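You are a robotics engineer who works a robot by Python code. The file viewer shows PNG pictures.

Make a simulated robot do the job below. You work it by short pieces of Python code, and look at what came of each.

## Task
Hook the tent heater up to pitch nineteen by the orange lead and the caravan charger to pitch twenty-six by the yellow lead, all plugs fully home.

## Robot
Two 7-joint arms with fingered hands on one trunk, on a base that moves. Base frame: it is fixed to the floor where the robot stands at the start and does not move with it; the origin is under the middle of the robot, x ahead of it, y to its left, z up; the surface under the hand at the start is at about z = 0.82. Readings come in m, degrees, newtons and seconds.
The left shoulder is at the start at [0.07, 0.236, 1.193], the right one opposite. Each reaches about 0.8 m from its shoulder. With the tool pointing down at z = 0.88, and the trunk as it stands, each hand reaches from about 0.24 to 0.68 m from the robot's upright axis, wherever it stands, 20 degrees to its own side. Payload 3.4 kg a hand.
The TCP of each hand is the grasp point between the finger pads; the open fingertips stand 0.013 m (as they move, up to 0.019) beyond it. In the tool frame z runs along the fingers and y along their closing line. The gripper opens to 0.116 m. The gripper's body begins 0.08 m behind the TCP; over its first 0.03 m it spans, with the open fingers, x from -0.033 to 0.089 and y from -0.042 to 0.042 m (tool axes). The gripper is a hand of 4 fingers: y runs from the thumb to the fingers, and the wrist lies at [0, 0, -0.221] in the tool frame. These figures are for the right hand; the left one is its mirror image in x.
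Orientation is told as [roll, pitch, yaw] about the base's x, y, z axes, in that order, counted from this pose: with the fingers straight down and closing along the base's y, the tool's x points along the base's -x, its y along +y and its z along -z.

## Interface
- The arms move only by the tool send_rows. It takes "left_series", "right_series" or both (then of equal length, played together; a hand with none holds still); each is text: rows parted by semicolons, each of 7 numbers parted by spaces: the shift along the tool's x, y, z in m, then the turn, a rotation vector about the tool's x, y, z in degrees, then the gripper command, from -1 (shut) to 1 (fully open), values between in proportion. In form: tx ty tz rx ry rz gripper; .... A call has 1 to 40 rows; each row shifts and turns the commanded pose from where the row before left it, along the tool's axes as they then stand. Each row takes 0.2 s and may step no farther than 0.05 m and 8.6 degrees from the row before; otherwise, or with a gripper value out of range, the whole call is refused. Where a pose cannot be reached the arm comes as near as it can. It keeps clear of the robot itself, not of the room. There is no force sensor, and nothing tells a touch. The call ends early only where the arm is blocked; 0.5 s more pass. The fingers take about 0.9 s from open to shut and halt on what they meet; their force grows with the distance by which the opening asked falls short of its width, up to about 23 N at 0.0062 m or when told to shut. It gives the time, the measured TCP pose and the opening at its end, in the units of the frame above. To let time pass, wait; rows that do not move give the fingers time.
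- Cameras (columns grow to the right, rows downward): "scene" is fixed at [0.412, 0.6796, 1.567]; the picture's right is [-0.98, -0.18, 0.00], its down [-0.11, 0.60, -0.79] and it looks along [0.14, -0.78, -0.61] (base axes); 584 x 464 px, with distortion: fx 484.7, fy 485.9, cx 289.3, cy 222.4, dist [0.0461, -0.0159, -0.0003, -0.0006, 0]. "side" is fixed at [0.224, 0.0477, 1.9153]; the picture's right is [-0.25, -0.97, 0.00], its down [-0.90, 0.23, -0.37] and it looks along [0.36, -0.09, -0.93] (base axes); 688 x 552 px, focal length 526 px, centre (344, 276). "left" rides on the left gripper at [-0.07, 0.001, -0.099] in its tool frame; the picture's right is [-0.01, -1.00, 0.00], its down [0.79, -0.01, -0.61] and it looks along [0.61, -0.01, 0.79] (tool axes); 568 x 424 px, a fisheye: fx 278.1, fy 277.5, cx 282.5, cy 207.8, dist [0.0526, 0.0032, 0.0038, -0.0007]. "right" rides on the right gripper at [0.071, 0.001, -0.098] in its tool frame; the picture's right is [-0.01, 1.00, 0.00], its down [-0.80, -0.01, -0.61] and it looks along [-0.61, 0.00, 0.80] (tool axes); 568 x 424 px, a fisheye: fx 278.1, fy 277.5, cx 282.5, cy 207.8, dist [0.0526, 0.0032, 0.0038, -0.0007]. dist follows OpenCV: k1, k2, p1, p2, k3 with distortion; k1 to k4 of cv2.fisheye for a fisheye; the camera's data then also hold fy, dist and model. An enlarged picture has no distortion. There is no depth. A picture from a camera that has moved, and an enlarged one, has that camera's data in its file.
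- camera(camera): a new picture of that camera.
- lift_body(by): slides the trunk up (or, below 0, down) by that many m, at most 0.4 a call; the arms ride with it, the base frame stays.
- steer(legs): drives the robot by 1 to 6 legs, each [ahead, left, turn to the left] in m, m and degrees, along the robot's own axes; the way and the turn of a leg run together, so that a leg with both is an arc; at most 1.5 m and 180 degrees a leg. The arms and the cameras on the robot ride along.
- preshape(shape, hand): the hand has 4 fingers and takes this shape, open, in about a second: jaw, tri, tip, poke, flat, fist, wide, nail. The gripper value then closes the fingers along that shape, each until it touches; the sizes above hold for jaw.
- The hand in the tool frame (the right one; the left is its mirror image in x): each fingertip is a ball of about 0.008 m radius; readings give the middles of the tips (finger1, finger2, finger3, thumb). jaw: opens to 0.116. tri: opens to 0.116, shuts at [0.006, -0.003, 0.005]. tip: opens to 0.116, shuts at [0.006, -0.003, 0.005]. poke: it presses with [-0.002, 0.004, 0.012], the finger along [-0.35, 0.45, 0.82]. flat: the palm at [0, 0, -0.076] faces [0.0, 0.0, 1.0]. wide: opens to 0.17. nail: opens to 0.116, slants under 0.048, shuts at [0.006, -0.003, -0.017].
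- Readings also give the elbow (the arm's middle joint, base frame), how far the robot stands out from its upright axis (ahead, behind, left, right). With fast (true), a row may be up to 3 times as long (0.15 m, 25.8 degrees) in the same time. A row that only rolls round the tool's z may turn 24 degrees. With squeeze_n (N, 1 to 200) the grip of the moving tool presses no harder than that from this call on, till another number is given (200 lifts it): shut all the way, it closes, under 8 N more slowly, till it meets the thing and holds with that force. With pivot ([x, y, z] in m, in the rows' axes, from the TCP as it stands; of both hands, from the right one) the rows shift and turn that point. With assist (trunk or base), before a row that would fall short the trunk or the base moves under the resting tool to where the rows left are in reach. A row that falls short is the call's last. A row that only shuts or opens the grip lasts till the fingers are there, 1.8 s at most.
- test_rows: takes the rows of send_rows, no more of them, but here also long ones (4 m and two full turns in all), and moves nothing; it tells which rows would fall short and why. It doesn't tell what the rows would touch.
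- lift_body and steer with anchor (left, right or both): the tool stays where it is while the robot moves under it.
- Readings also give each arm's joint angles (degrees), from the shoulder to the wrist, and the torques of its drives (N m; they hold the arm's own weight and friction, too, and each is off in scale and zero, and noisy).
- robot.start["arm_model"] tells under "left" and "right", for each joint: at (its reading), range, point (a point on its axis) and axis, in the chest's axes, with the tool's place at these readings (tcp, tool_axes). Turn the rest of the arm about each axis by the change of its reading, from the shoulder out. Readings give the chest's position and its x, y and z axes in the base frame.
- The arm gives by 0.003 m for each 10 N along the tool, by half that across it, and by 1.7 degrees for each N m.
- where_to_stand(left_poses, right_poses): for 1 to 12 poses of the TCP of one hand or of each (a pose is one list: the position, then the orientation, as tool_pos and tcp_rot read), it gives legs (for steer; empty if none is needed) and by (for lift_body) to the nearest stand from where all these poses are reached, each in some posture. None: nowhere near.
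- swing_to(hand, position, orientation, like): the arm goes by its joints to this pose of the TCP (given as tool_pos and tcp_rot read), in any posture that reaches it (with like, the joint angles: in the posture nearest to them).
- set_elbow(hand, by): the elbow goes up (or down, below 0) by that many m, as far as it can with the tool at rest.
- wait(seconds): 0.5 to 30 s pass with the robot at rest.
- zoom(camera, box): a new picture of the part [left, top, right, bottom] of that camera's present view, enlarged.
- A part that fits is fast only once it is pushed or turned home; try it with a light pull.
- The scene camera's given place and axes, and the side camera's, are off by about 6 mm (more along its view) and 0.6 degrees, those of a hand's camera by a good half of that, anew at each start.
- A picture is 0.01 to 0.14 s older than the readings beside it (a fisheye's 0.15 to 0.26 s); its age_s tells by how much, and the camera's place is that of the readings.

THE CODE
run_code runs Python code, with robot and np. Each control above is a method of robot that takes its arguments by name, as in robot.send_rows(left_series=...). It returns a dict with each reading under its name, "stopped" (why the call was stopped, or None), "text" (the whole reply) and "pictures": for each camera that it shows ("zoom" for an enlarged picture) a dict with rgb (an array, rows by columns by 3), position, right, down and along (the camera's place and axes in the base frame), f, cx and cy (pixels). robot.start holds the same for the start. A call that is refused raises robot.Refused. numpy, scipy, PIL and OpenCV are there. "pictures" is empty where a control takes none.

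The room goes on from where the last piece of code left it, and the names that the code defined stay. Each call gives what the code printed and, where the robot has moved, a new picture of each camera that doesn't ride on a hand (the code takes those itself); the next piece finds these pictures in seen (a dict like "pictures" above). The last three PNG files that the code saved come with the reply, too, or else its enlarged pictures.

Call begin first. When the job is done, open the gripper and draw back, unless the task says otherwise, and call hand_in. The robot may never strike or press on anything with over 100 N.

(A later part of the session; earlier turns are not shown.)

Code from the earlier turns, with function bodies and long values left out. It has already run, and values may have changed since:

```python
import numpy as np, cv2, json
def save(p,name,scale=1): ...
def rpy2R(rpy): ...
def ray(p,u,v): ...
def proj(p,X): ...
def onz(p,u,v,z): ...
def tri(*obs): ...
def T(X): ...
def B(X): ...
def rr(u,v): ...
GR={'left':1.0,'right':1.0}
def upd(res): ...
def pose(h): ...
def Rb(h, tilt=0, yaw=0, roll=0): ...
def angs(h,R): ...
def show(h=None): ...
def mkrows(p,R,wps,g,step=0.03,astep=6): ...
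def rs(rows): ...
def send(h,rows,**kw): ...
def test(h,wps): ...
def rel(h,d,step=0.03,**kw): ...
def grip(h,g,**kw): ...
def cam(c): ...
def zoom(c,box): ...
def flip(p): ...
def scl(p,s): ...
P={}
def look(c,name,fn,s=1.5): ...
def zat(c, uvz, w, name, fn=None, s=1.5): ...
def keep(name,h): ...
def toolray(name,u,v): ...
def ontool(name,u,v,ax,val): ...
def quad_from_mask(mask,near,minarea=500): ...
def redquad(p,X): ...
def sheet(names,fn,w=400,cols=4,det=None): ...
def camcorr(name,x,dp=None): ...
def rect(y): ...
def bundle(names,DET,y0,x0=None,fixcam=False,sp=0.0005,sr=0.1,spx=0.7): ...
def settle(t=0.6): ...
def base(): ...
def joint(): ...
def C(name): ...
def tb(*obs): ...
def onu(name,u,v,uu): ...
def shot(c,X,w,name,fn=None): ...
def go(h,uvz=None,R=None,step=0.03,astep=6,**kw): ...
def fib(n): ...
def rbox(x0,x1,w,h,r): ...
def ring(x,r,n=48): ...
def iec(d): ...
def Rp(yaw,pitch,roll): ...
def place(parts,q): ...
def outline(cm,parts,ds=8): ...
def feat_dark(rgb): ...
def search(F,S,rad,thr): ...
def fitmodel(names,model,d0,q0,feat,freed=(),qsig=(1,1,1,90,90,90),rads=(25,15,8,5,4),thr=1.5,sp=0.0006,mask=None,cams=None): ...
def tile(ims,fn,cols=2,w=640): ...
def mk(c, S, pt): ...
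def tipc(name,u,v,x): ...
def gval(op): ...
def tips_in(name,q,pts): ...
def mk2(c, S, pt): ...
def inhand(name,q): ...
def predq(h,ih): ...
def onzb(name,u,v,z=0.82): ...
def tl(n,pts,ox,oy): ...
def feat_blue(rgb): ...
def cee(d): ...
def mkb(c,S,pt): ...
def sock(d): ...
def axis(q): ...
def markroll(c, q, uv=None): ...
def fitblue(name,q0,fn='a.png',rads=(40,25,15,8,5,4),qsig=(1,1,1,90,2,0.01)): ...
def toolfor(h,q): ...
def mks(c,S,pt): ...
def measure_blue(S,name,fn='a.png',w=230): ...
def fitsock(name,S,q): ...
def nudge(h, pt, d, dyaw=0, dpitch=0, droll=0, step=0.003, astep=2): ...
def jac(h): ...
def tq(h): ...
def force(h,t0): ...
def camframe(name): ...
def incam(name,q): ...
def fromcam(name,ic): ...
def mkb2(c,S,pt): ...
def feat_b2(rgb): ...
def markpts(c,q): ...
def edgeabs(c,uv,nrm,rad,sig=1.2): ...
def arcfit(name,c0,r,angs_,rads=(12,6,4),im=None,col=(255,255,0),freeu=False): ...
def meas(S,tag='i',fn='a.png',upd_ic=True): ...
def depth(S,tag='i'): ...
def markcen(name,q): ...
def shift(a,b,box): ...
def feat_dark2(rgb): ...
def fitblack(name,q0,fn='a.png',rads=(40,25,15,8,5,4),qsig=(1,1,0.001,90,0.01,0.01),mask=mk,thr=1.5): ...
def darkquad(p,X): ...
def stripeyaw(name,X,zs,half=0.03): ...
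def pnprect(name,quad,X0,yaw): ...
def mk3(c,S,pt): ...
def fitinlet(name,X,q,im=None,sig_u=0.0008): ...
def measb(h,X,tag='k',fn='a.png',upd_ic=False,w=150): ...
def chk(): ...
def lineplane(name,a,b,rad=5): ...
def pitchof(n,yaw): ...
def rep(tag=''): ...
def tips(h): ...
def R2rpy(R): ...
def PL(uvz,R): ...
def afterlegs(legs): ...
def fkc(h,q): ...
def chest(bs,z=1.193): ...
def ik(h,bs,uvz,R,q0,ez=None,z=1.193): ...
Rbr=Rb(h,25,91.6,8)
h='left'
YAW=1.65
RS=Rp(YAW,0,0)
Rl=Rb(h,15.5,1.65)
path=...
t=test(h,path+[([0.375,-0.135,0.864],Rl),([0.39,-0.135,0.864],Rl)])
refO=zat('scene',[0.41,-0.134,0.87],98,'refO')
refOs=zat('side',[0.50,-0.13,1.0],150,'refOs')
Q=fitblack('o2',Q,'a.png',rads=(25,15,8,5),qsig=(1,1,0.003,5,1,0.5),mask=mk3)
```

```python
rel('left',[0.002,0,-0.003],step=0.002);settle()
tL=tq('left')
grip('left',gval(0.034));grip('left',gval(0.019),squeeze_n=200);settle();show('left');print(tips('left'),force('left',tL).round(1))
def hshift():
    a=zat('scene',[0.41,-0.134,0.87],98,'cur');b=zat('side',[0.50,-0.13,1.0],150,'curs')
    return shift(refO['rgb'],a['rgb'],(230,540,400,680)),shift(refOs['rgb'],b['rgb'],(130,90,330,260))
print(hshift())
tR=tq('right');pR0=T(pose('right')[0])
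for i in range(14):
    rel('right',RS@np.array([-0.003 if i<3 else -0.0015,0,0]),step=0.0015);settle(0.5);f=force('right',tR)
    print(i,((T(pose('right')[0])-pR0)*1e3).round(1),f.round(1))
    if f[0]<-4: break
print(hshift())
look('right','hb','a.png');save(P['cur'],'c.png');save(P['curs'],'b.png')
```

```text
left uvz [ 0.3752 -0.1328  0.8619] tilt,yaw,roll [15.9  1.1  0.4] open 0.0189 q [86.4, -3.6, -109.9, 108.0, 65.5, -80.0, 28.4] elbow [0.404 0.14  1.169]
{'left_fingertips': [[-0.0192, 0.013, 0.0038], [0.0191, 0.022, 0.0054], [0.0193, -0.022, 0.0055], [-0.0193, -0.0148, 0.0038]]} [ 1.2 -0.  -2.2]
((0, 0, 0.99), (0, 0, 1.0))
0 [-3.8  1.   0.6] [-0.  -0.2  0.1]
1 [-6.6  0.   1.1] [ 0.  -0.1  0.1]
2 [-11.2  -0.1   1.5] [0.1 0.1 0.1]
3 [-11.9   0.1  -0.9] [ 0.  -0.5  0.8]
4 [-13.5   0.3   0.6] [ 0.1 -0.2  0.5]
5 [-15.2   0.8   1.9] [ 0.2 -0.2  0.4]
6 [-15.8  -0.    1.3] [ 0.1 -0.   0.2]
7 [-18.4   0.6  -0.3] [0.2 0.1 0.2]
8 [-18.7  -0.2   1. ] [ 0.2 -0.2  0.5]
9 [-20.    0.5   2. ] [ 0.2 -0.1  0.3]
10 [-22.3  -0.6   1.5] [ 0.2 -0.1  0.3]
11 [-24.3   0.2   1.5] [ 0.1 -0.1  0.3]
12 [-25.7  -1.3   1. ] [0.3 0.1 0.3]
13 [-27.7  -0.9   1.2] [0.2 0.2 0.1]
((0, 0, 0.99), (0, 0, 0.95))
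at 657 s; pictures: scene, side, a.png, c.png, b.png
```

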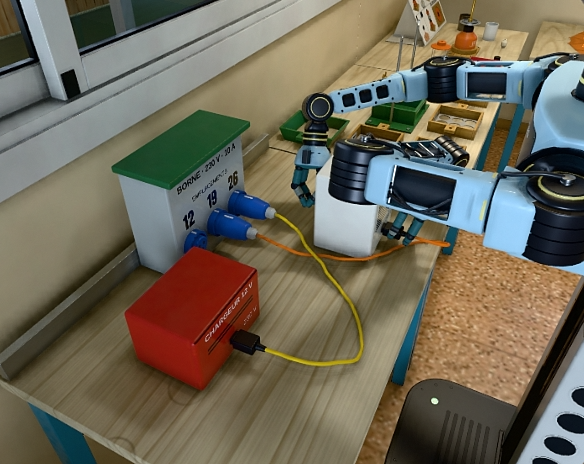

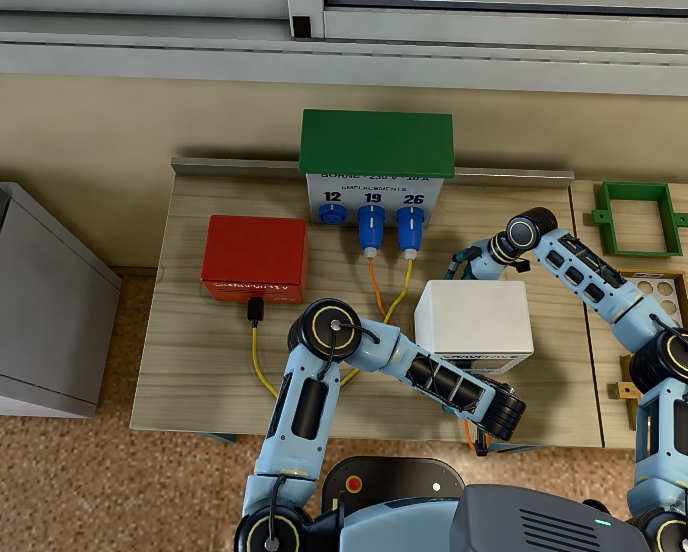

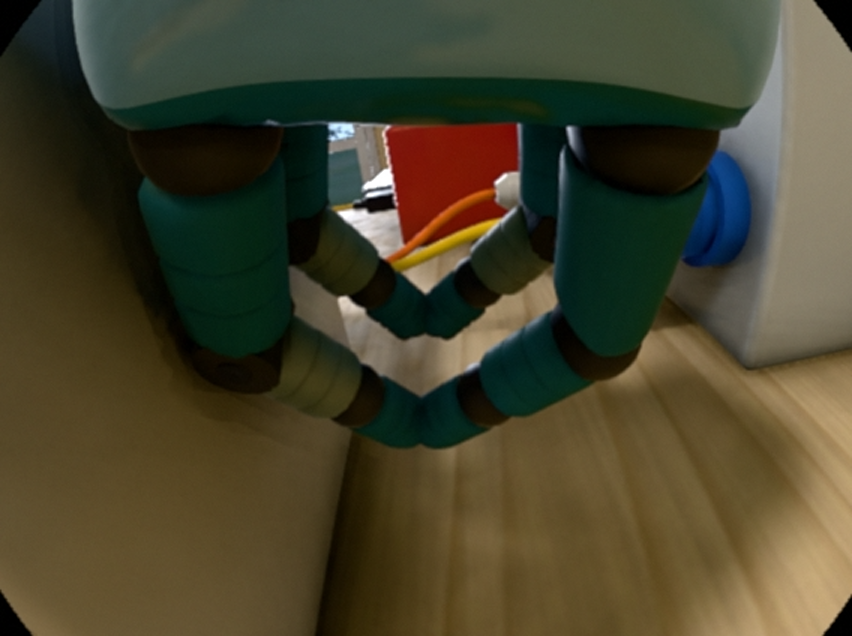

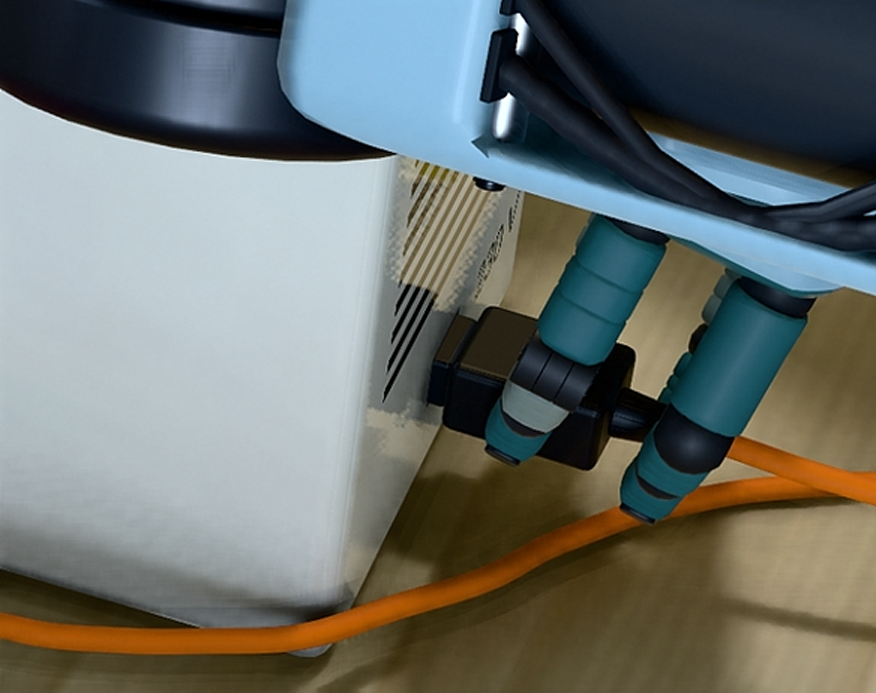

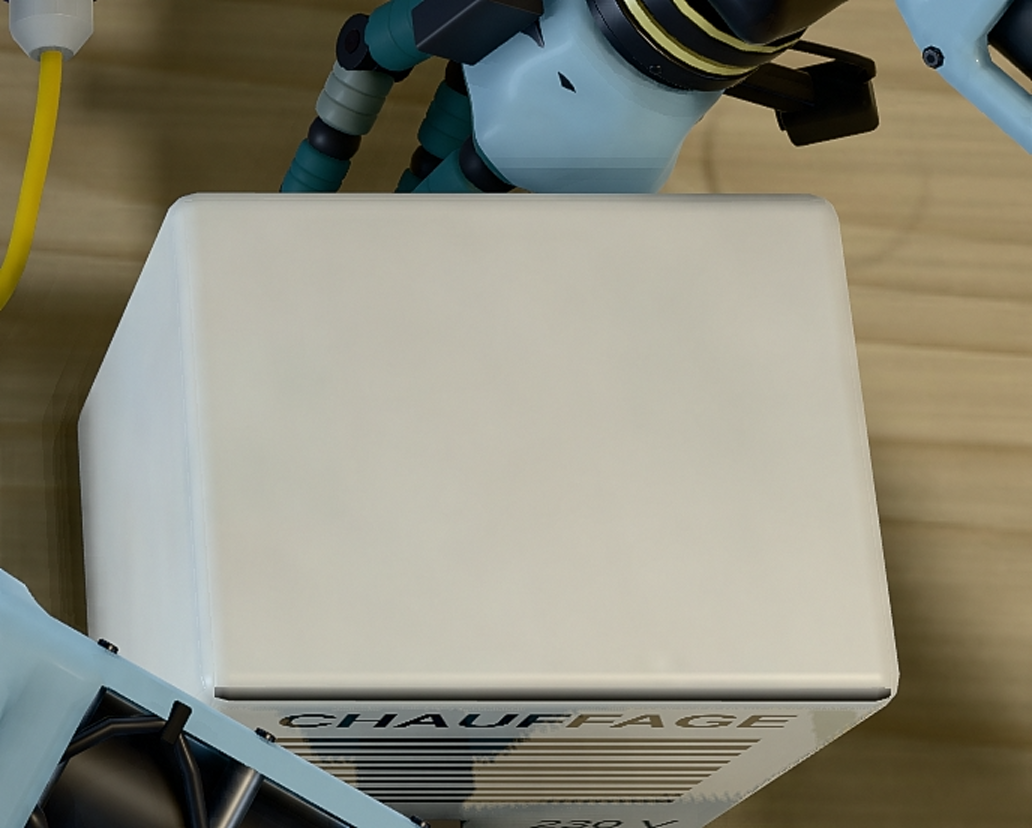

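```python
for i in range(8):
    rel('right',RS@np.array([-0.0012,0,0]),step=0.0015);settle(0.5);f=force('right',tR)
    print(i,((T(pose('right')[0])-pR0)*1e3).round(1),f.round(1))
    if f[0]<-4: break
print(hshift(),force('left',tL).round(1))
look('right','hb','a.png');save(P['cur'],'c.png')
```

```text
0 [-28.   -0.5   1.4] [-1.1  0.3  0.5]
1 [-27.2  -0.5   0.5] [-4.  -0.2  1. ]
((0, 0, 0.99), (0, 0, 0.94)) [ 2.1  0.3 -0.9]
at 659 s; pictures: scene, side, a.png, c.png
```

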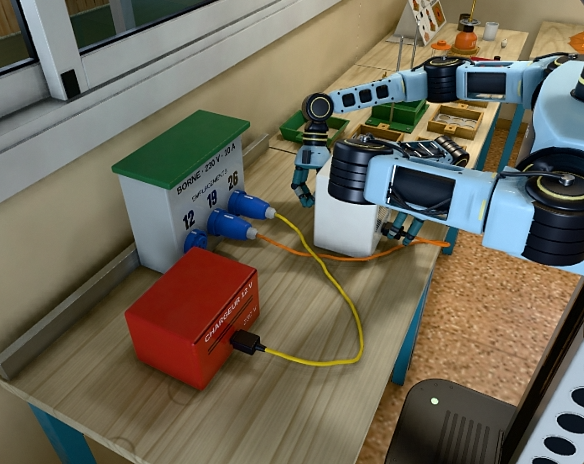

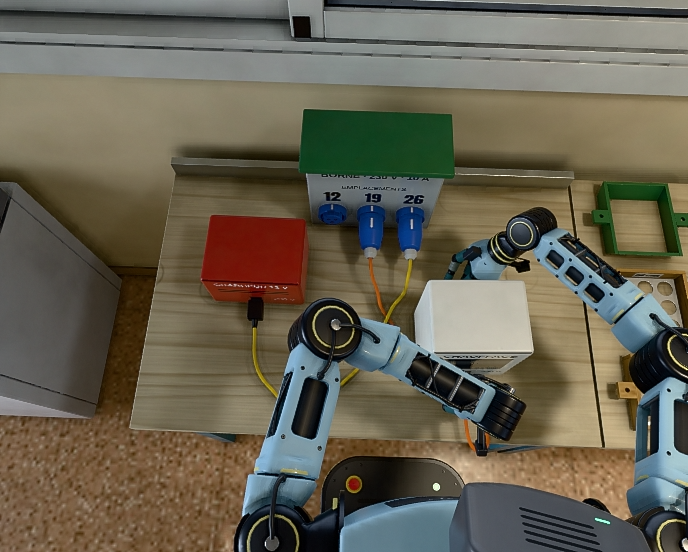

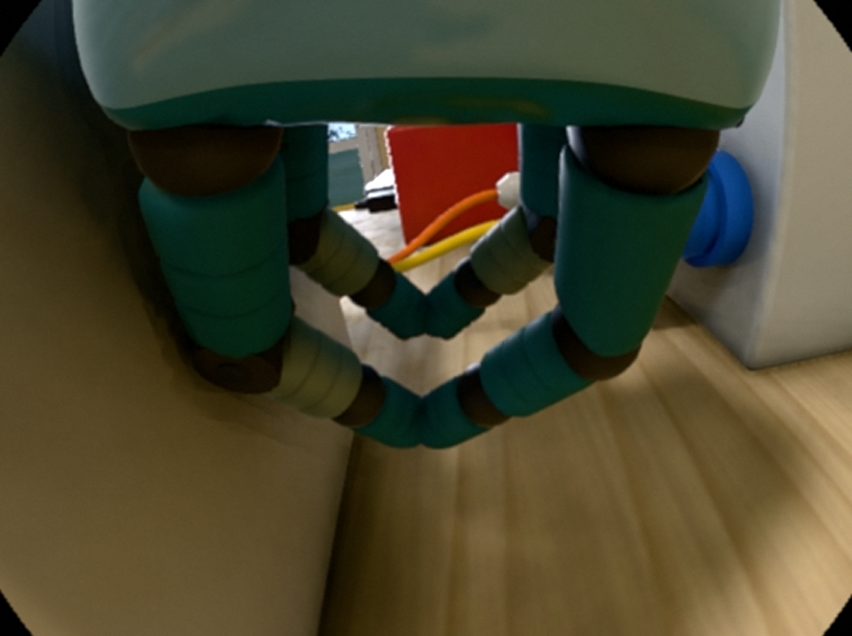

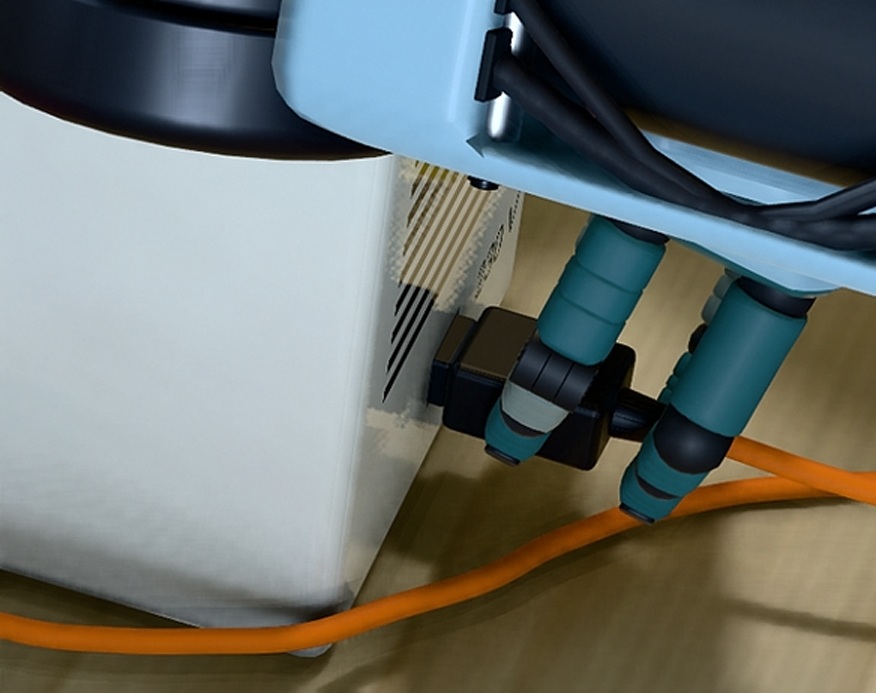

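```python
refO2=dict(P['cur'])
def sub(a,b,box):
    x0,y0,x1,y1=box;t=a[y0:y1,x0:x1];m=cv2.matchTemplate(b,t,cv2.TM_CCOEFF_NORMED);_,mx,_,l=cv2.minMaxLoc(m)
    return l[0]-x0,l[1]-y0,round(mx,2)
def both(dl,dr,step=0.0015):
    out={}
    n=max(1,int(np.ceil(max(np.linalg.norm(dl),np.linalg.norm(dr))/step-1e-6)))
    for hh,dd in (('left',dl),('right',dr)):
        R=pose(hh)[1];v=R.T@B(RS@np.array(dd,float))/n;out[hh+'_series']=rs([list(v)+[0,0,0,GR[hh]]]*n)
    return upd(robot.send_rows(**out))
print(B([0,0,0]))
pL0=T(pose('left')[0]);ims=[]
for i in range(12):
    fl=force('left',tL);fr=force('right',tR)
    dr=np.clip((fl[0]+fr[0])/2.5,0,2.0)*1e-3   # bring the brace up to the present push
    both([0.0015,0,0],[-dr,0,0]);settle(0.5)
    fl=force('left',tL);fr=force('right',tR);hs=hshift()
    print(i,((T(pose('left')[0])-pL0)*1e3).round(1),'FL',fl.round(1),'FR',fr.round(1),hs,'conn',sub(refO2['rgb'],P['cur']['rgb'],(575,420,625,480)))
    ims.append(P['cur']['rgb'][260:500,380:680].copy())
    if fl[0]>27: break
tile(ims,'a.png',4,300);save(P['cur'],'c.png')
```

```text
[0. 0. 0.]
0 [ 0.2 -0.1  0.3] FL [ 5.7 -0.5  0.5] FR [-4.8  0.1  1.2] ((0, 0, 0.99), (0, 0, 0.94)) conn (0, -1, 1.0)
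1 [ 0.6 -0.   0. ] FL [ 8.6 -0.1 -0.6] FR [-8.5 -0.7  1.9] ((-1, 0, 0.99), (0, 0, 0.94)) conn (-1, 0, 0.99)
2 [-0.7 -0.5  0.3] FL [ 9.4 -0.5 -2.2] FR [-7.4  0.1  1.5] ((-2, 0, 0.99), (1, -1, 0.94)) conn (-1, -2, 0.99)
3 [ 0.9 -1.5  0.8] FL [13.9 -0.5  0.7] FR [-10.8   0.5   2. ] ((-2, 0, 0.98), (1, -1, 0.94)) conn (-3, -5, 0.97)
4 [ 1.3 -1.5  0.4] FL [15.  -0.8  0.4] FR [-12.    0.9   0.3] ((-2, 0, 0.98), (1, -1, 0.94)) conn (-5, -4, 0.97)
5 [ 4.3 -0.4  0.4] FL [12.  -0.9 -0.1] FR [-12.5   2.7  -0.9] ((-7, 1, 0.97), (5, -4, 0.94)) conn (-16, -6, 0.97)
6 [ 4.8 -1.1  0.5] FL [13.7 -1.  -1.2] FR [-13.4   2.5  -0.5] ((-7, 2, 0.96), (5, -4, 0.94)) conn (-20, -7, 0.96)
7 [ 5.1 -1.1  0.4] FL [15.5 -0.7 -1.3] FR [-13.2   1.2  -0. ] ((-8, 2, 0.96), (6, -5, 0.94)) conn (-21, -7, 0.96)
8 [ 7.8 -1.3  0.1] FL [18.9 -1.2 -1.9] FR [-15.4   2.    0.4] ((-9, 3, 0.96), (6, -6, 0.93)) conn (-21, -9, 0.94)
9 [ 8.1 -1.1  0.1] FL [25.2 -1.9 -2.1] FR [-20.    3.6  -0. ] ((-11, 3, 0.96), (8, -6, 0.93)) conn (-22, -8, 0.93)
10 [ 8.  -1.1 -0.2] FL [28.  -1.1 -1.5] FR [-22.5   4.5  -2.3] ((-11, 4, 0.96), (9, 0, 0.93)) conn (-21, -6, 0.91)
at 670 s; pictures: scene, side, a.png, c.png
```

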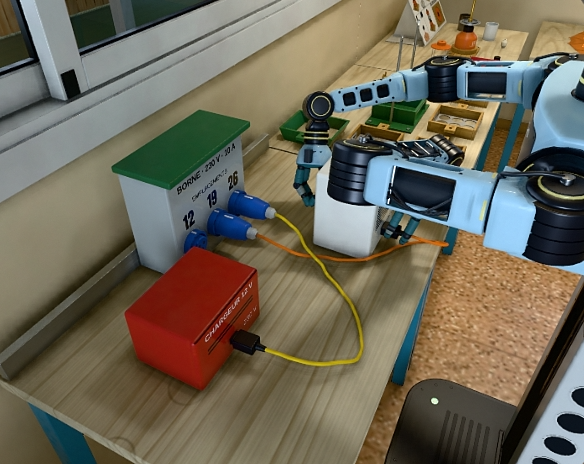

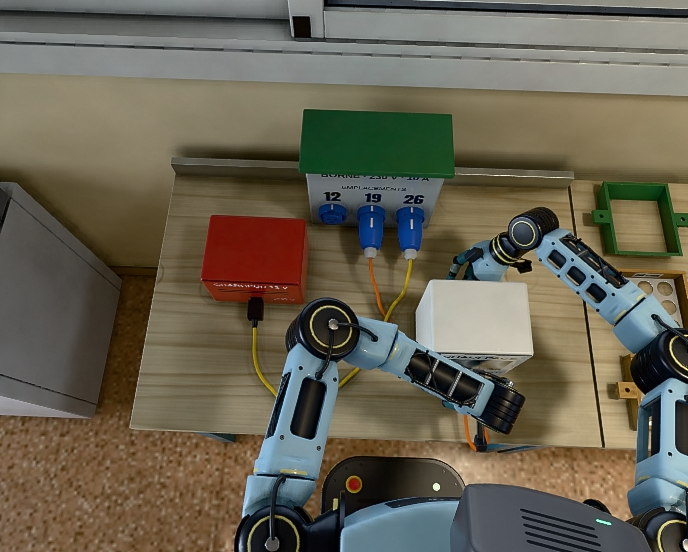

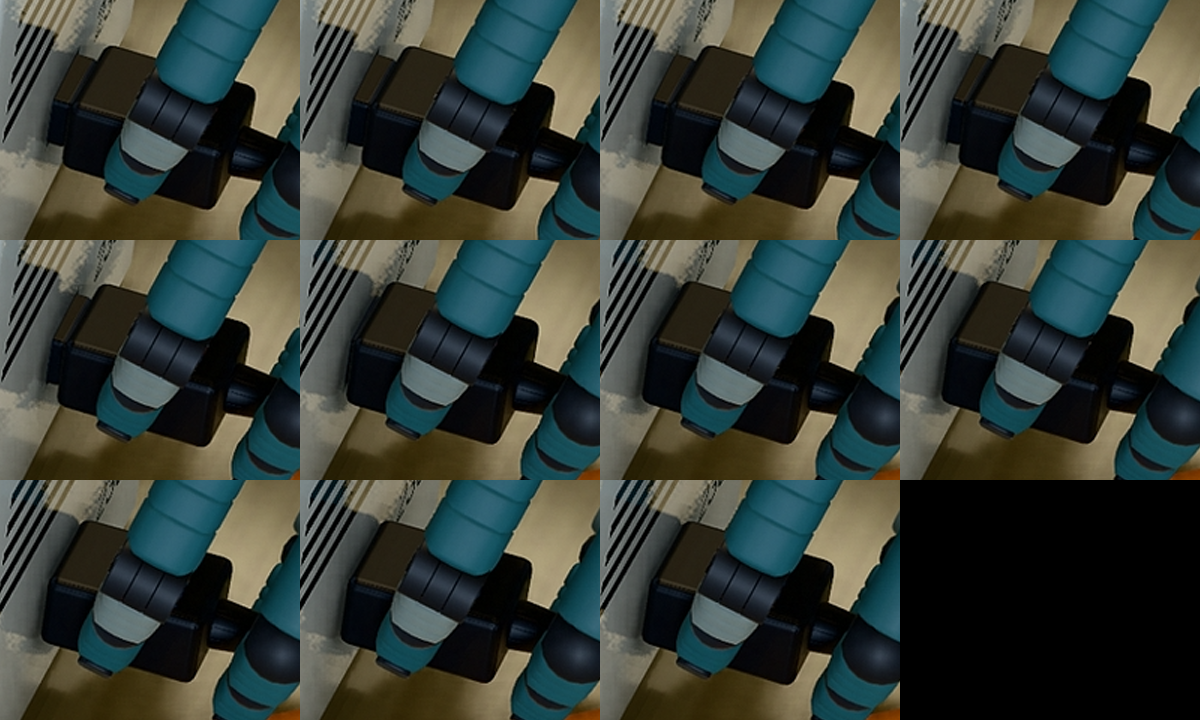

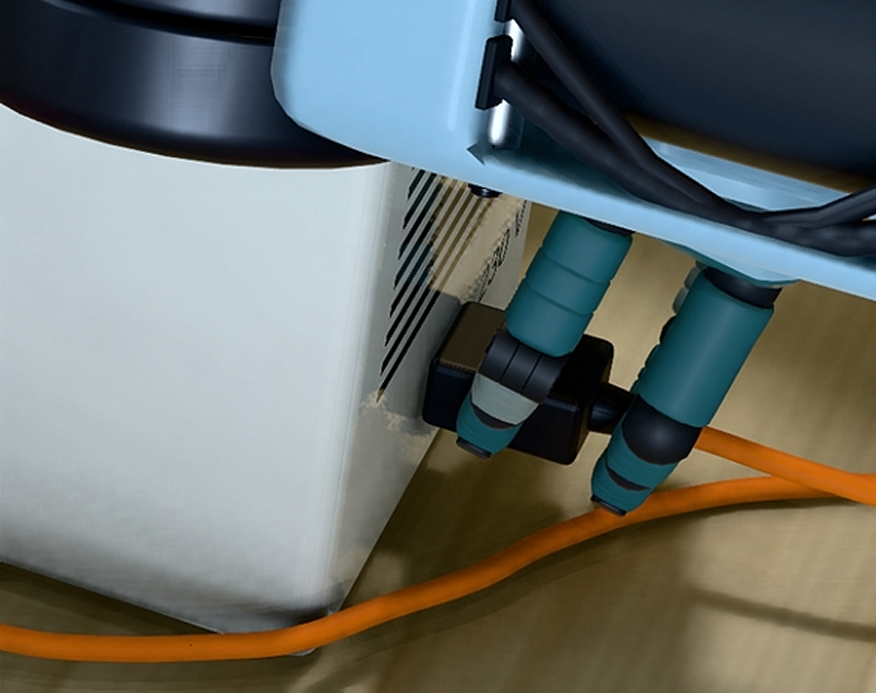

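```python
for i in range(8):
    fl=force('left',tL);fr=force('right',tR)
    if abs(fl[0])<2.5 and abs(fr[0])<2.5: break
    both([-np.clip(fl[0]/2.8,0,2.5)*1e-3,0,0],[np.clip(-fr[0]/2.5,0,2.5)*1e-3,0,0]);settle(0.5)
    print(i,'FL',force('left',tL).round(1),'FR',force('right',tR).round(1))
rel('right',RS@np.array([0.010,0,0]),step=0.003);settle(0.5)
print(hshift());refO3=dict(P['cur']);shot('left',[0.405,-0.134,0.865],170,'o3');ims=[P['cur']['rgb'][260:500,380:680].copy()]
pL0=T(pose('left')[0])
for i in range(6):
    rel('left',RS@np.array([-0.001,0,0]),step=0.001);settle(0.5);fl=force('left',tL);hs=hshift()
    print(i,((T(pose('left')[0])-pL0)*1e3).round(1),'FL',fl.round(1),hs,'conn',sub(refO3['rgb'],P['cur']['rgb'],(552,410,600,475)))
    ims.append(P['cur']['rgb'][260:500,380:680].copy())
    if fl[0]<-8: break
tile(ims,'a.png',4,300);save(P['cur'],'c.png')
```

```text
0 FL [19.5 -0.8 -1.5] FR [-17.3   3.6  -0.6]
1 FL [14.5  0.3 -0.8] FR [-9.9  4.4 -0.7]
2 FL [ 5.9  0.7 -0.4] FR [-3.4  1.5 -1.3]
3 FL [ 0.8  2.4 -0.8] FR [ 0.3 -0.1  0.5]
((-13, 5, 0.95), (9, -8, 0.95))
0 [-0.2 -0.1 -0.1] FL [-1.8  2.2 -0.8] ((-13, 5, 0.96), (9, -8, 0.95)) conn (0, 0, 1.0)
1 [-0.3  0.6  0. ] FL [-3.7  1.4  0.8] ((-13, 5, 0.96), (9, -8, 0.95)) conn (0, 0, 0.99)
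2 [-0.5  0.5 -0.3] FL [-5.8  0.6 -1.7] ((-13, 5, 0.96), (9, -8, 0.95)) conn (0, 0, 0.99)
3 [-0.8 -0.2 -0.2] FL [-6.1  1.2 -0.8] ((-12, 6, 0.96), (9, -6, 0.95)) conn (2, 2, 0.99)
4 [-2.3  0.6 -1.4] FL [-5.6  0.3 -0.3] ((-7, 9, 0.96), (10, -1, 0.95)) conn (8, 5, 0.98)
5 [-3.9  1.4  0.3] FL [-6.3 -0.3  0.6] ((-5, 10, 0.96), (10, 1, 0.95)) conn (10, 5, 0.98)
at 683 s; pictures: scene, side, a.png, c.png
```

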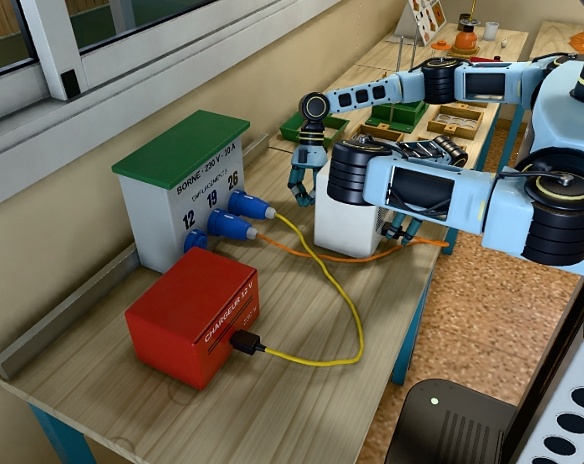

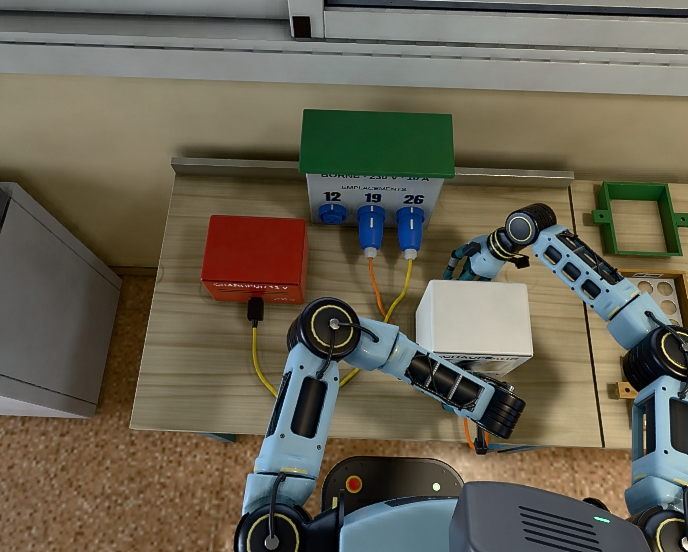

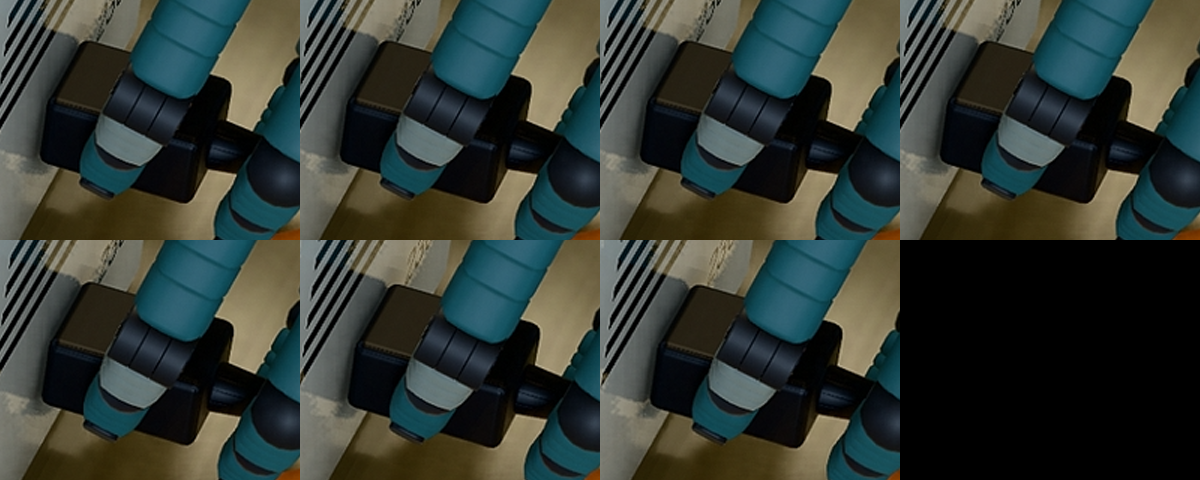

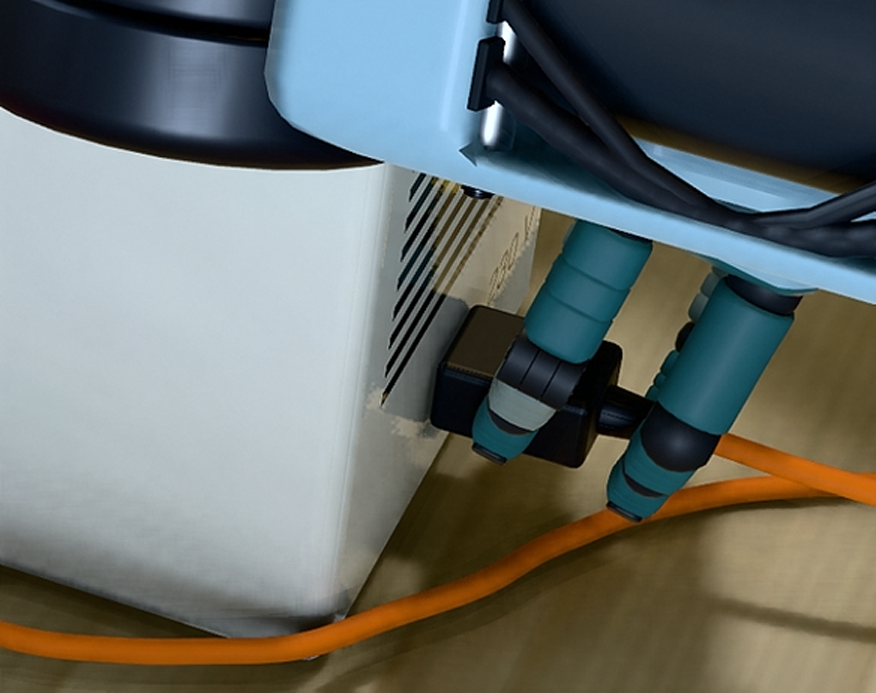

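```python
rel('left',RS@np.array([0.002,0,0]),step=0.001);settle(0.5)
for i in range(14):
    rel('right',RS@np.array([-0.004 if i<2 else -0.0013,0,0]),step=0.0015);settle(0.5);f=force('right',tR)
    if f[0]<-3: break
print(i,f.round(1),force('left',tL).round(1),hshift())
refO4=dict(P['cur'])
for i in range(8):
    fl=force('left',tL);fr=force('right',tR)
    dr=np.clip((fl[0]+fr[0])/2.5+1.0,0,2.2)*1e-3
    both([0.0015,0,0],[-dr,0,0]);settle(0.5)
    fl=force('left',tL);fr=force('right',tR);hs=hshift()
    print(i,'FL',fl.round(1),'FR',fr.round(1),hs,'conn',sub(refO4['rgb'],P['cur']['rgb'],(560,415,610,480)))
    if fl[0]>18: break
for i in range(8):
    fl=force('left',tL);fr=force('right',tR)
    if abs(fl[0])<2.5 and abs(fr[0])<2.5: break
    both([-np.clip(fl[0]/3.0,0,2.5)*1e-3,0,0],[np.clip(-fr[0]/2.5,0,2.5)*1e-3,0,0]);settle(0.5)
    print(i,'FL',force('left',tL).round(1),'FR',force('right',tR).round(1))
grip('left',gval(0.035));grip('left',gval(0.05));settle()
rel('right',RS@np.array([0.022,0,0]),step=0.004)
rel('left',[-0.012,0,0.02],step=0.005);rel('left',[-0.01,0,0.045],step=0.01);settle()
print(hshift())
zat('scene',[0.41,-0.134,0.865],60,'o5c','c.png')
shot('left',[0.405,-0.134,0.865],150,'o5','a.png')
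```

```text
6 [-3.3  0.2  0.6] [-1.8 -1.  -1.5] ((-5, 10, 0.96), (10, 1, 0.92))
0 FL [ 2.3 -2.2 -1.8] FR [-4.3  0.4  1. ] ((-5, 10, 0.96), (10, 2, 0.92)) conn (0, 0, 1.0)
1 FL [ 5.  -1.5  0.2] FR [-4.6 -0.2  1.4] ((-5, 10, 0.96), (10, 2, 0.92)) conn (0, 0, 0.99)
2 FL [ 9.1 -2.1  1. ] FR [-5.9  0.2  1.5] ((-5, 10, 0.96), (10, 1, 0.92)) conn (0, -1, 0.98)
3 FL [15.  -3.9 -2.4] FR [-14.5   1.1   1. ] ((-5, 9, 0.95), (13, 0, 0.92)) conn (-1, 0, 0.97)
4 FL [17.5 -4.1 -0.7] FR [-17.1   2.    0.8] ((-5, 9, 0.95), (14, 0, 0.92)) conn (-1, 0, 0.96)
5 FL [20.8 -3.4 -2.2] FR [-17.8   1.9   0.7] ((-6, 9, 0.95), (15, 3, 0.91)) conn (0, 1, 0.95)
0 FL [14.4 -2.4 -0. ] FR [-13.2   1.4   2.2]
1 FL [ 6.6 -2.   1.4] FR [-5.4  1.9  1.4]
2 FL [ 0.6 -1.5 -2. ] FR [-1.9  0.9  0. ]
((-6, 8, 0.96), (15, -1, 0.95))
at 711 s; pictures: scene, side, c.png, a.png
```

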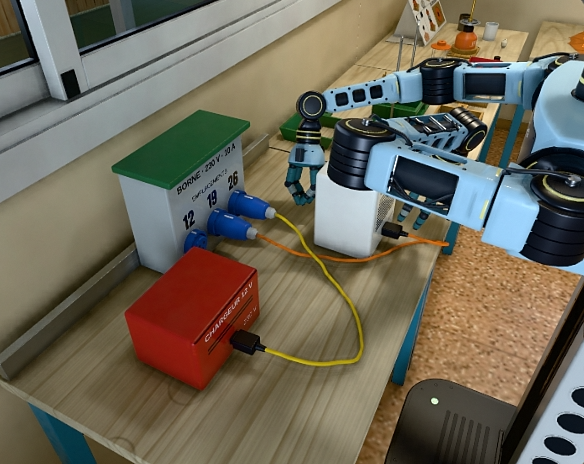

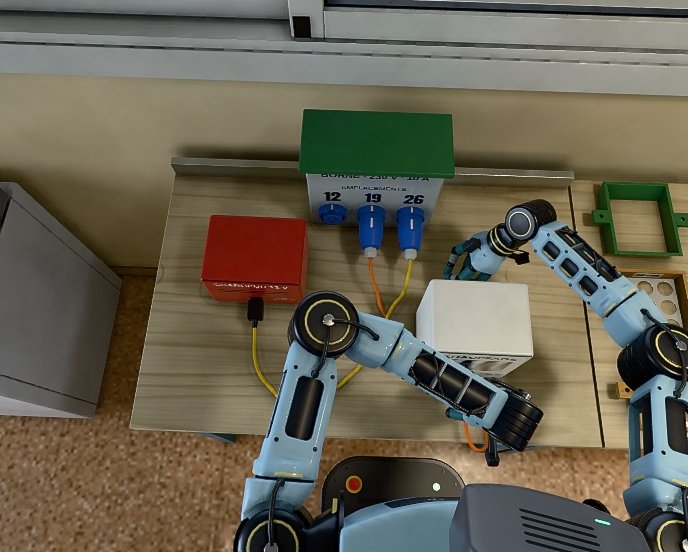

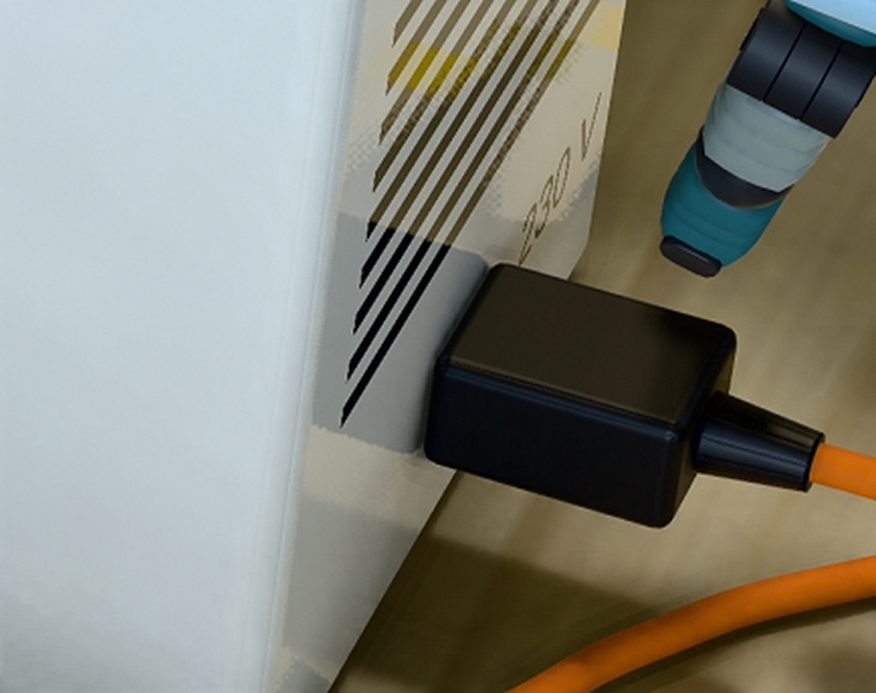

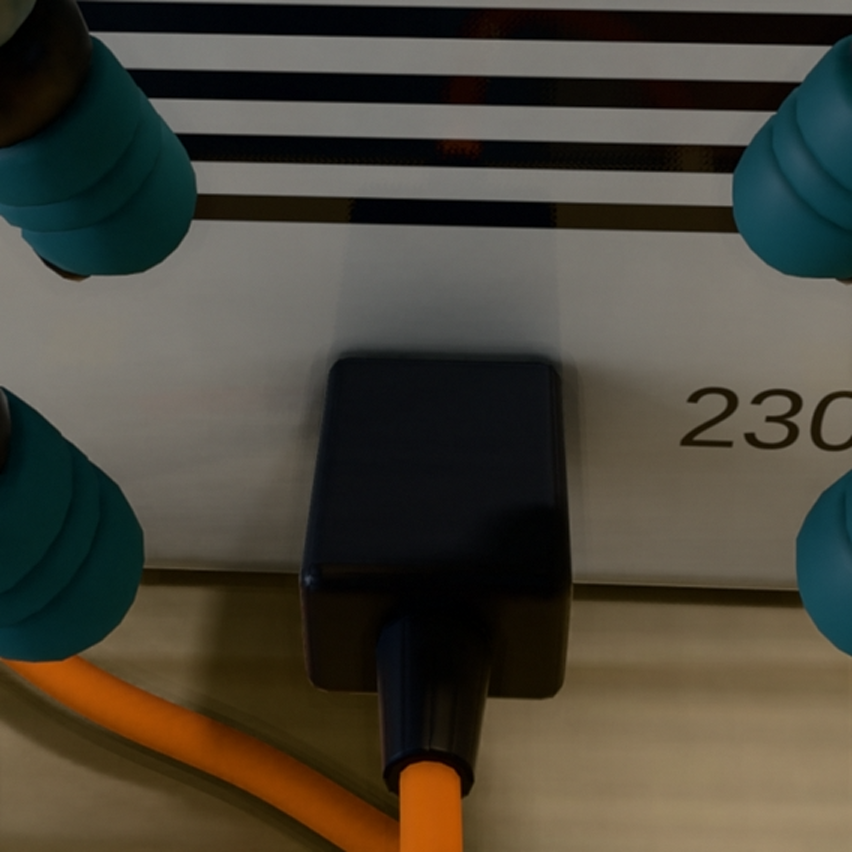

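```python
pathR=[([0.628,-0.14,0.98],Rbr),([0.625,-0.17,1.08],Rbr),([0.50,-0.17,1.10],Rb('right',22,35))]
t=test('right',pathR);print(t[:100]);assert t.startswith('every')
pathL=[([0.352,-0.135,1.03],Rl),([0.37,-0.06,1.06],Rl),([0.44,0.06,1.07],Rl),([0.48,0.22,1.08],Rb('left',18,-25))]
t=test('left',pathL);print(t[:100]);assert t.startswith('every')
for p,R in pathL: go('left',p,R,step=0.025)
for p,R in pathR: go('right',p,R,step=0.02)
(bu,bv),hd=base()
r=upd(robot.steer(legs=[[0.06-bu,0.22-bv,-hd]]));print(r.get('stopped'),base())
show('right');show('left')
```

```text
every row is in reach
right fingertips at the last pose, as now bent (base frame): [[0.418, -0.3, 1.
every row is in reach
left fingertips at the last pose, as now bent (base frame): [[0.488, 0.069, 1.
None (array([0.0589, 0.2169]), -0.20000000000000107)
right uvz [0.4995 0.095  1.1001] tilt,yaw,roll [21.9 34.8  0. ] open 0.0 q [104.9, 53.7, -84.4, 123.1, 94.2, -81.9, -53.9] elbow [ 0.306 -0.226  1.247]
left uvz [0.4794 0.4849 1.0765] tilt,yaw,roll [ 18.2 -25.    0.2] open 0.0507 q [94.6, 80.6, -75.9, 128.1, 94.7, -87.6, -66.5] elbow [0.202 0.716 1.21 ]
at 728 s; pictures: scene, side
```

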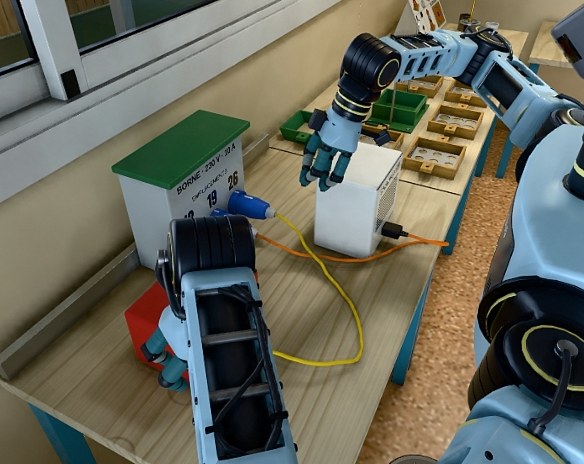

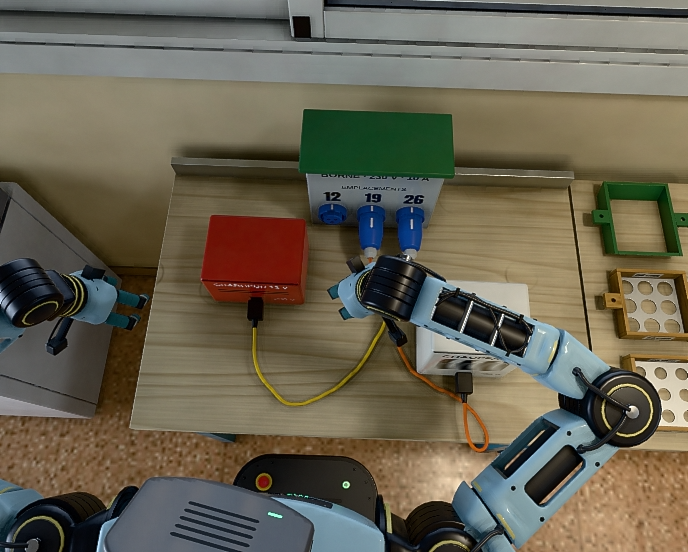

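```python
YAW=-1.06;RS=Rp(YAW,0,0);Rr=Rb('right',15.5,YAW);Rtop=Rb('left',3,-80)
pathR=[([0.49,0.22,1.04],Rb('right',18,10)),([0.49,0.30,0.98],Rr),([0.495,0.30,0.915],Rr)]
t=test('right',pathR+[([0.5175,0.30,0.862],Rr),([0.535,0.30,0.862],Rr)]);print(t[:200]);assert t.startswith('every')
pathL=[([0.58,0.45,1.05],Rb('left',10,-60)),([0.64,0.31,1.0],Rtop)]
t=test('left',pathL+[([0.64,0.31,0.95],Rtop)]);print(t[:200]);assert t.startswith('every')
grip('right',gval(0.05))
for p,R in pathR: go('right',p,R,step=0.025)
grip('left',-1,squeeze_n=200)
for p,R in pathL: go('left',p,R,step=0.025)
settle();show('right');show('left')
shot('right',[0.545,0.2995,0.865],170,'y20')
Q=fitblack('y20',[0.559,0.2994,0.858,-1.0,0,0],'a.png',rads=(25,15,8,5),qsig=(1,1,0.003,5,1,0.5),mask=mk3)
look('left','lt','b.png')
```

```text
every row is in reach
right fingertips at the last pose, as now bent (base frame): [[0.582, 0.153, 0.854], [0.617, 0.141, 0.864], [0.614, 0.132, 0.863], [0.579, 0.143, 0.854]]
every row is in reach
left fingertips at the last pose, as now bent (base frame): [[0.67, 0.145, 0.945], [0.666, 0.107, 0.948], [0.732, 0.101, 0.947], [0.736, 0.138, 0.946]]
right uvz [0.4935 0.2985 0.9111] tilt,yaw,roll [15.5 -1.2  0.1] open 0.0504 q [91.3, 0.2, -103.9, 90.8, 75.0, -76.8, 5.1] elbow [0.4   0.004 1.199]
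left uvz [0.638  0.3078 1.003 ] tilt,yaw,roll [  3.2 -80.    0.1] open 0.0002 q [88.0, 19.0, -81.2, 64.0, 86.3, -93.7, -125.1] elbow [0.399 0.508 1.195]
[ 0.5576  0.2992  0.8571  1.8331 -0.5225 -0.0324] sd [0.0002 0.0001 0.0002 0.1261 0.406  0.2314] cost 5.4 [100]
at 740 s; pictures: scene, side, a.png, b.png
```

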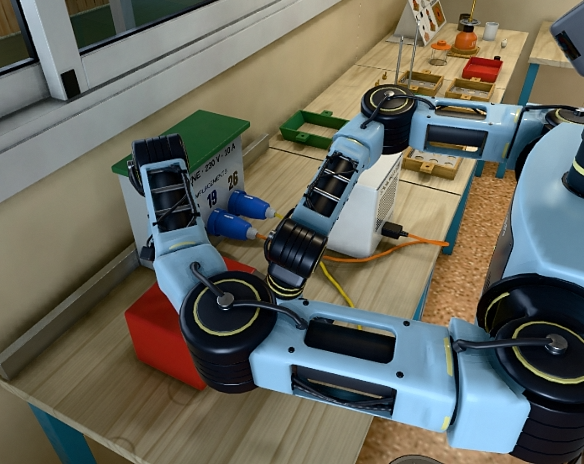

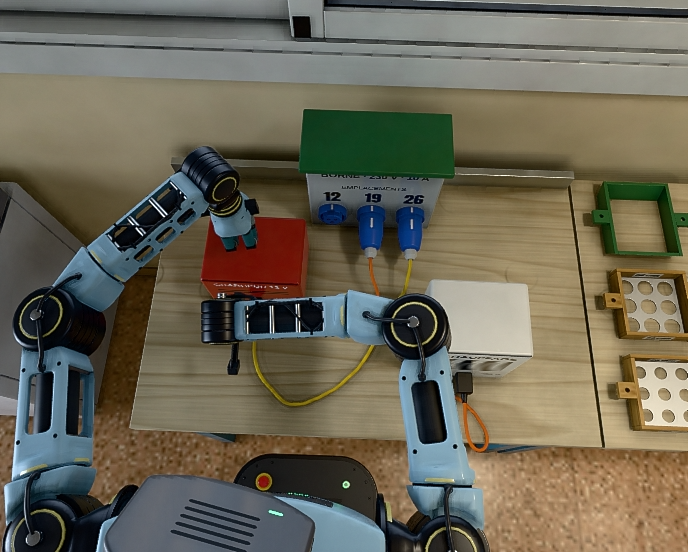

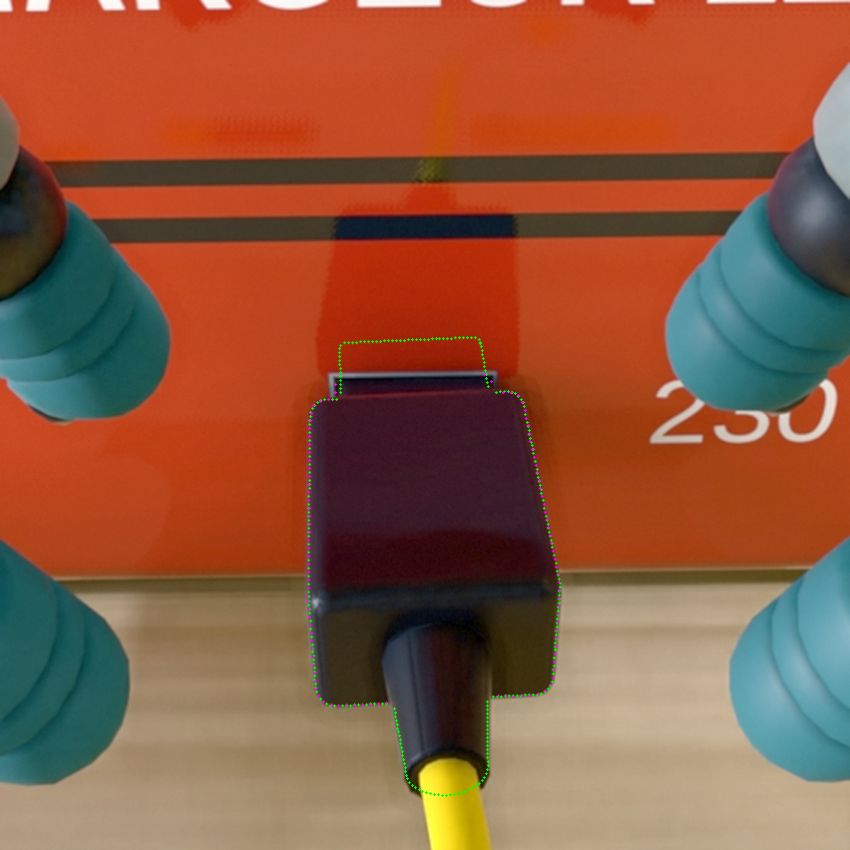

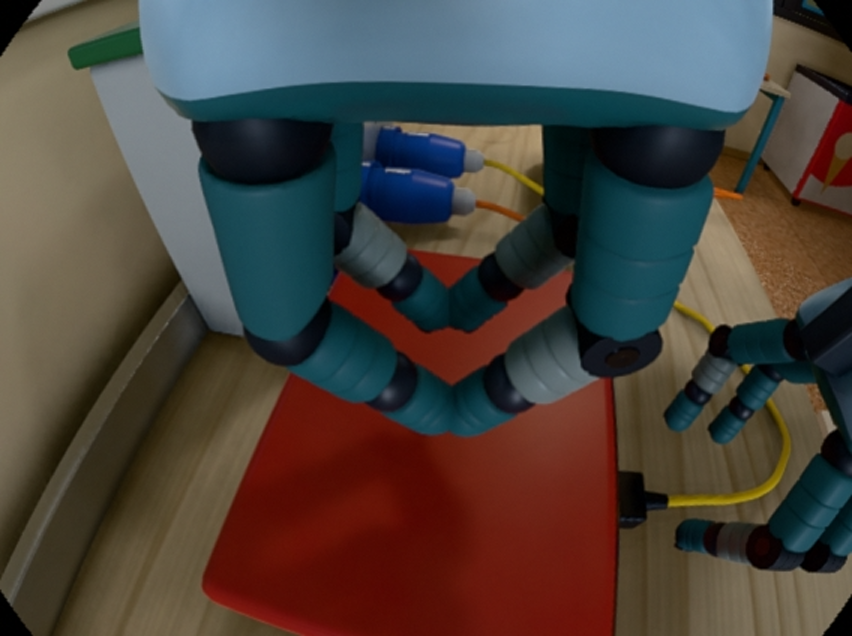

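```python
refCs=zat('side',[0.63,0.26,0.948],130,'refCs')
go('right',[0.510,0.2994,0.885],Rr,step=0.008);go('right',[0.5175,0.2994,0.862],Rr,step=0.005);settle();show('right')
shot('right',[0.545,0.2995,0.865],200,'y21')
Q=fitblack('y21',Q,'a.png',rads=(25,15,8,5),qsig=(1,1,0.003,5,1,0.5),mask=mk3);ih=inhand('y21',Q)[0];print(ih)
p=T(pose('right')[0]);dz=0.8618-p[2];print('dz',dz)
rel('right',[0,Q[1]-0.0003-p[1],dz],step=0.002);settle();tR=tq('right')
grip('right',gval(0.034));grip('right',gval(0.019),squeeze_n=200);settle();show('right');print(tips('right'),force('right',tR).round(1))
go('left',[0.64,0.305,0.975],Rtop,step=0.008);settle();tL=tq('left')
for i in range(16):
    rel('left',[0,0,-0.0018],step=0.002);settle(0.5);f=force('left',tL)
    if f[2]<-4: break
print(i,f.round(1));show('left')
look('left','lt','b.png');shot('right',[0.545,0.2995,0.865],170,'y22','a.png')
```

```text
right uvz [0.5176 0.2998 0.8625] tilt,yaw,roll [15.3 -1.1  0.1] open 0.0504 q [85.6, -2.1, -107.2, 81.8, 71.5, -72.0, 0.9] elbow [0.4   0.015 1.172]
[ 0.5582  0.2987  0.8582  1.9646 -0.5737 -0.1324] sd [0.0001 0.0001 0.0001 0.1138 0.2761 0.201 ] cost 4.9 [106]
[-0.0381 -0.0003  0.0148]
dz -0.0007000000000000339
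right uvz [0.5158 0.2976 0.8629] tilt,yaw,roll [15.5 -1.2  0.1] open 0.0201 q [85.7, -1.8, -107.3, 82.2, 71.4, -71.9, 1.0] elbow [0.4   0.015 1.168]
{'right_fingertips': [[0.0196, 0.0184, 0.005], [-0.0194, 0.0215, 0.0065], [-0.0194, -0.0224, 0.0055], [0.0189, -0.0178, 0.0047]]} [ 1.3  0.3 -1.5]
5 [ 1.3 -1.1 -6.1]
left uvz [0.6403 0.3038 0.965 ] tilt,yaw,roll [  2.8 -80.    0. ] open 0.0002 q [84.4, 17.7, -82.3, 62.4, 84.0, -90.3, -125.7] elbow [0.397 0.506 1.175]
at 757 s; pictures: scene, side, b.png, a.png
```

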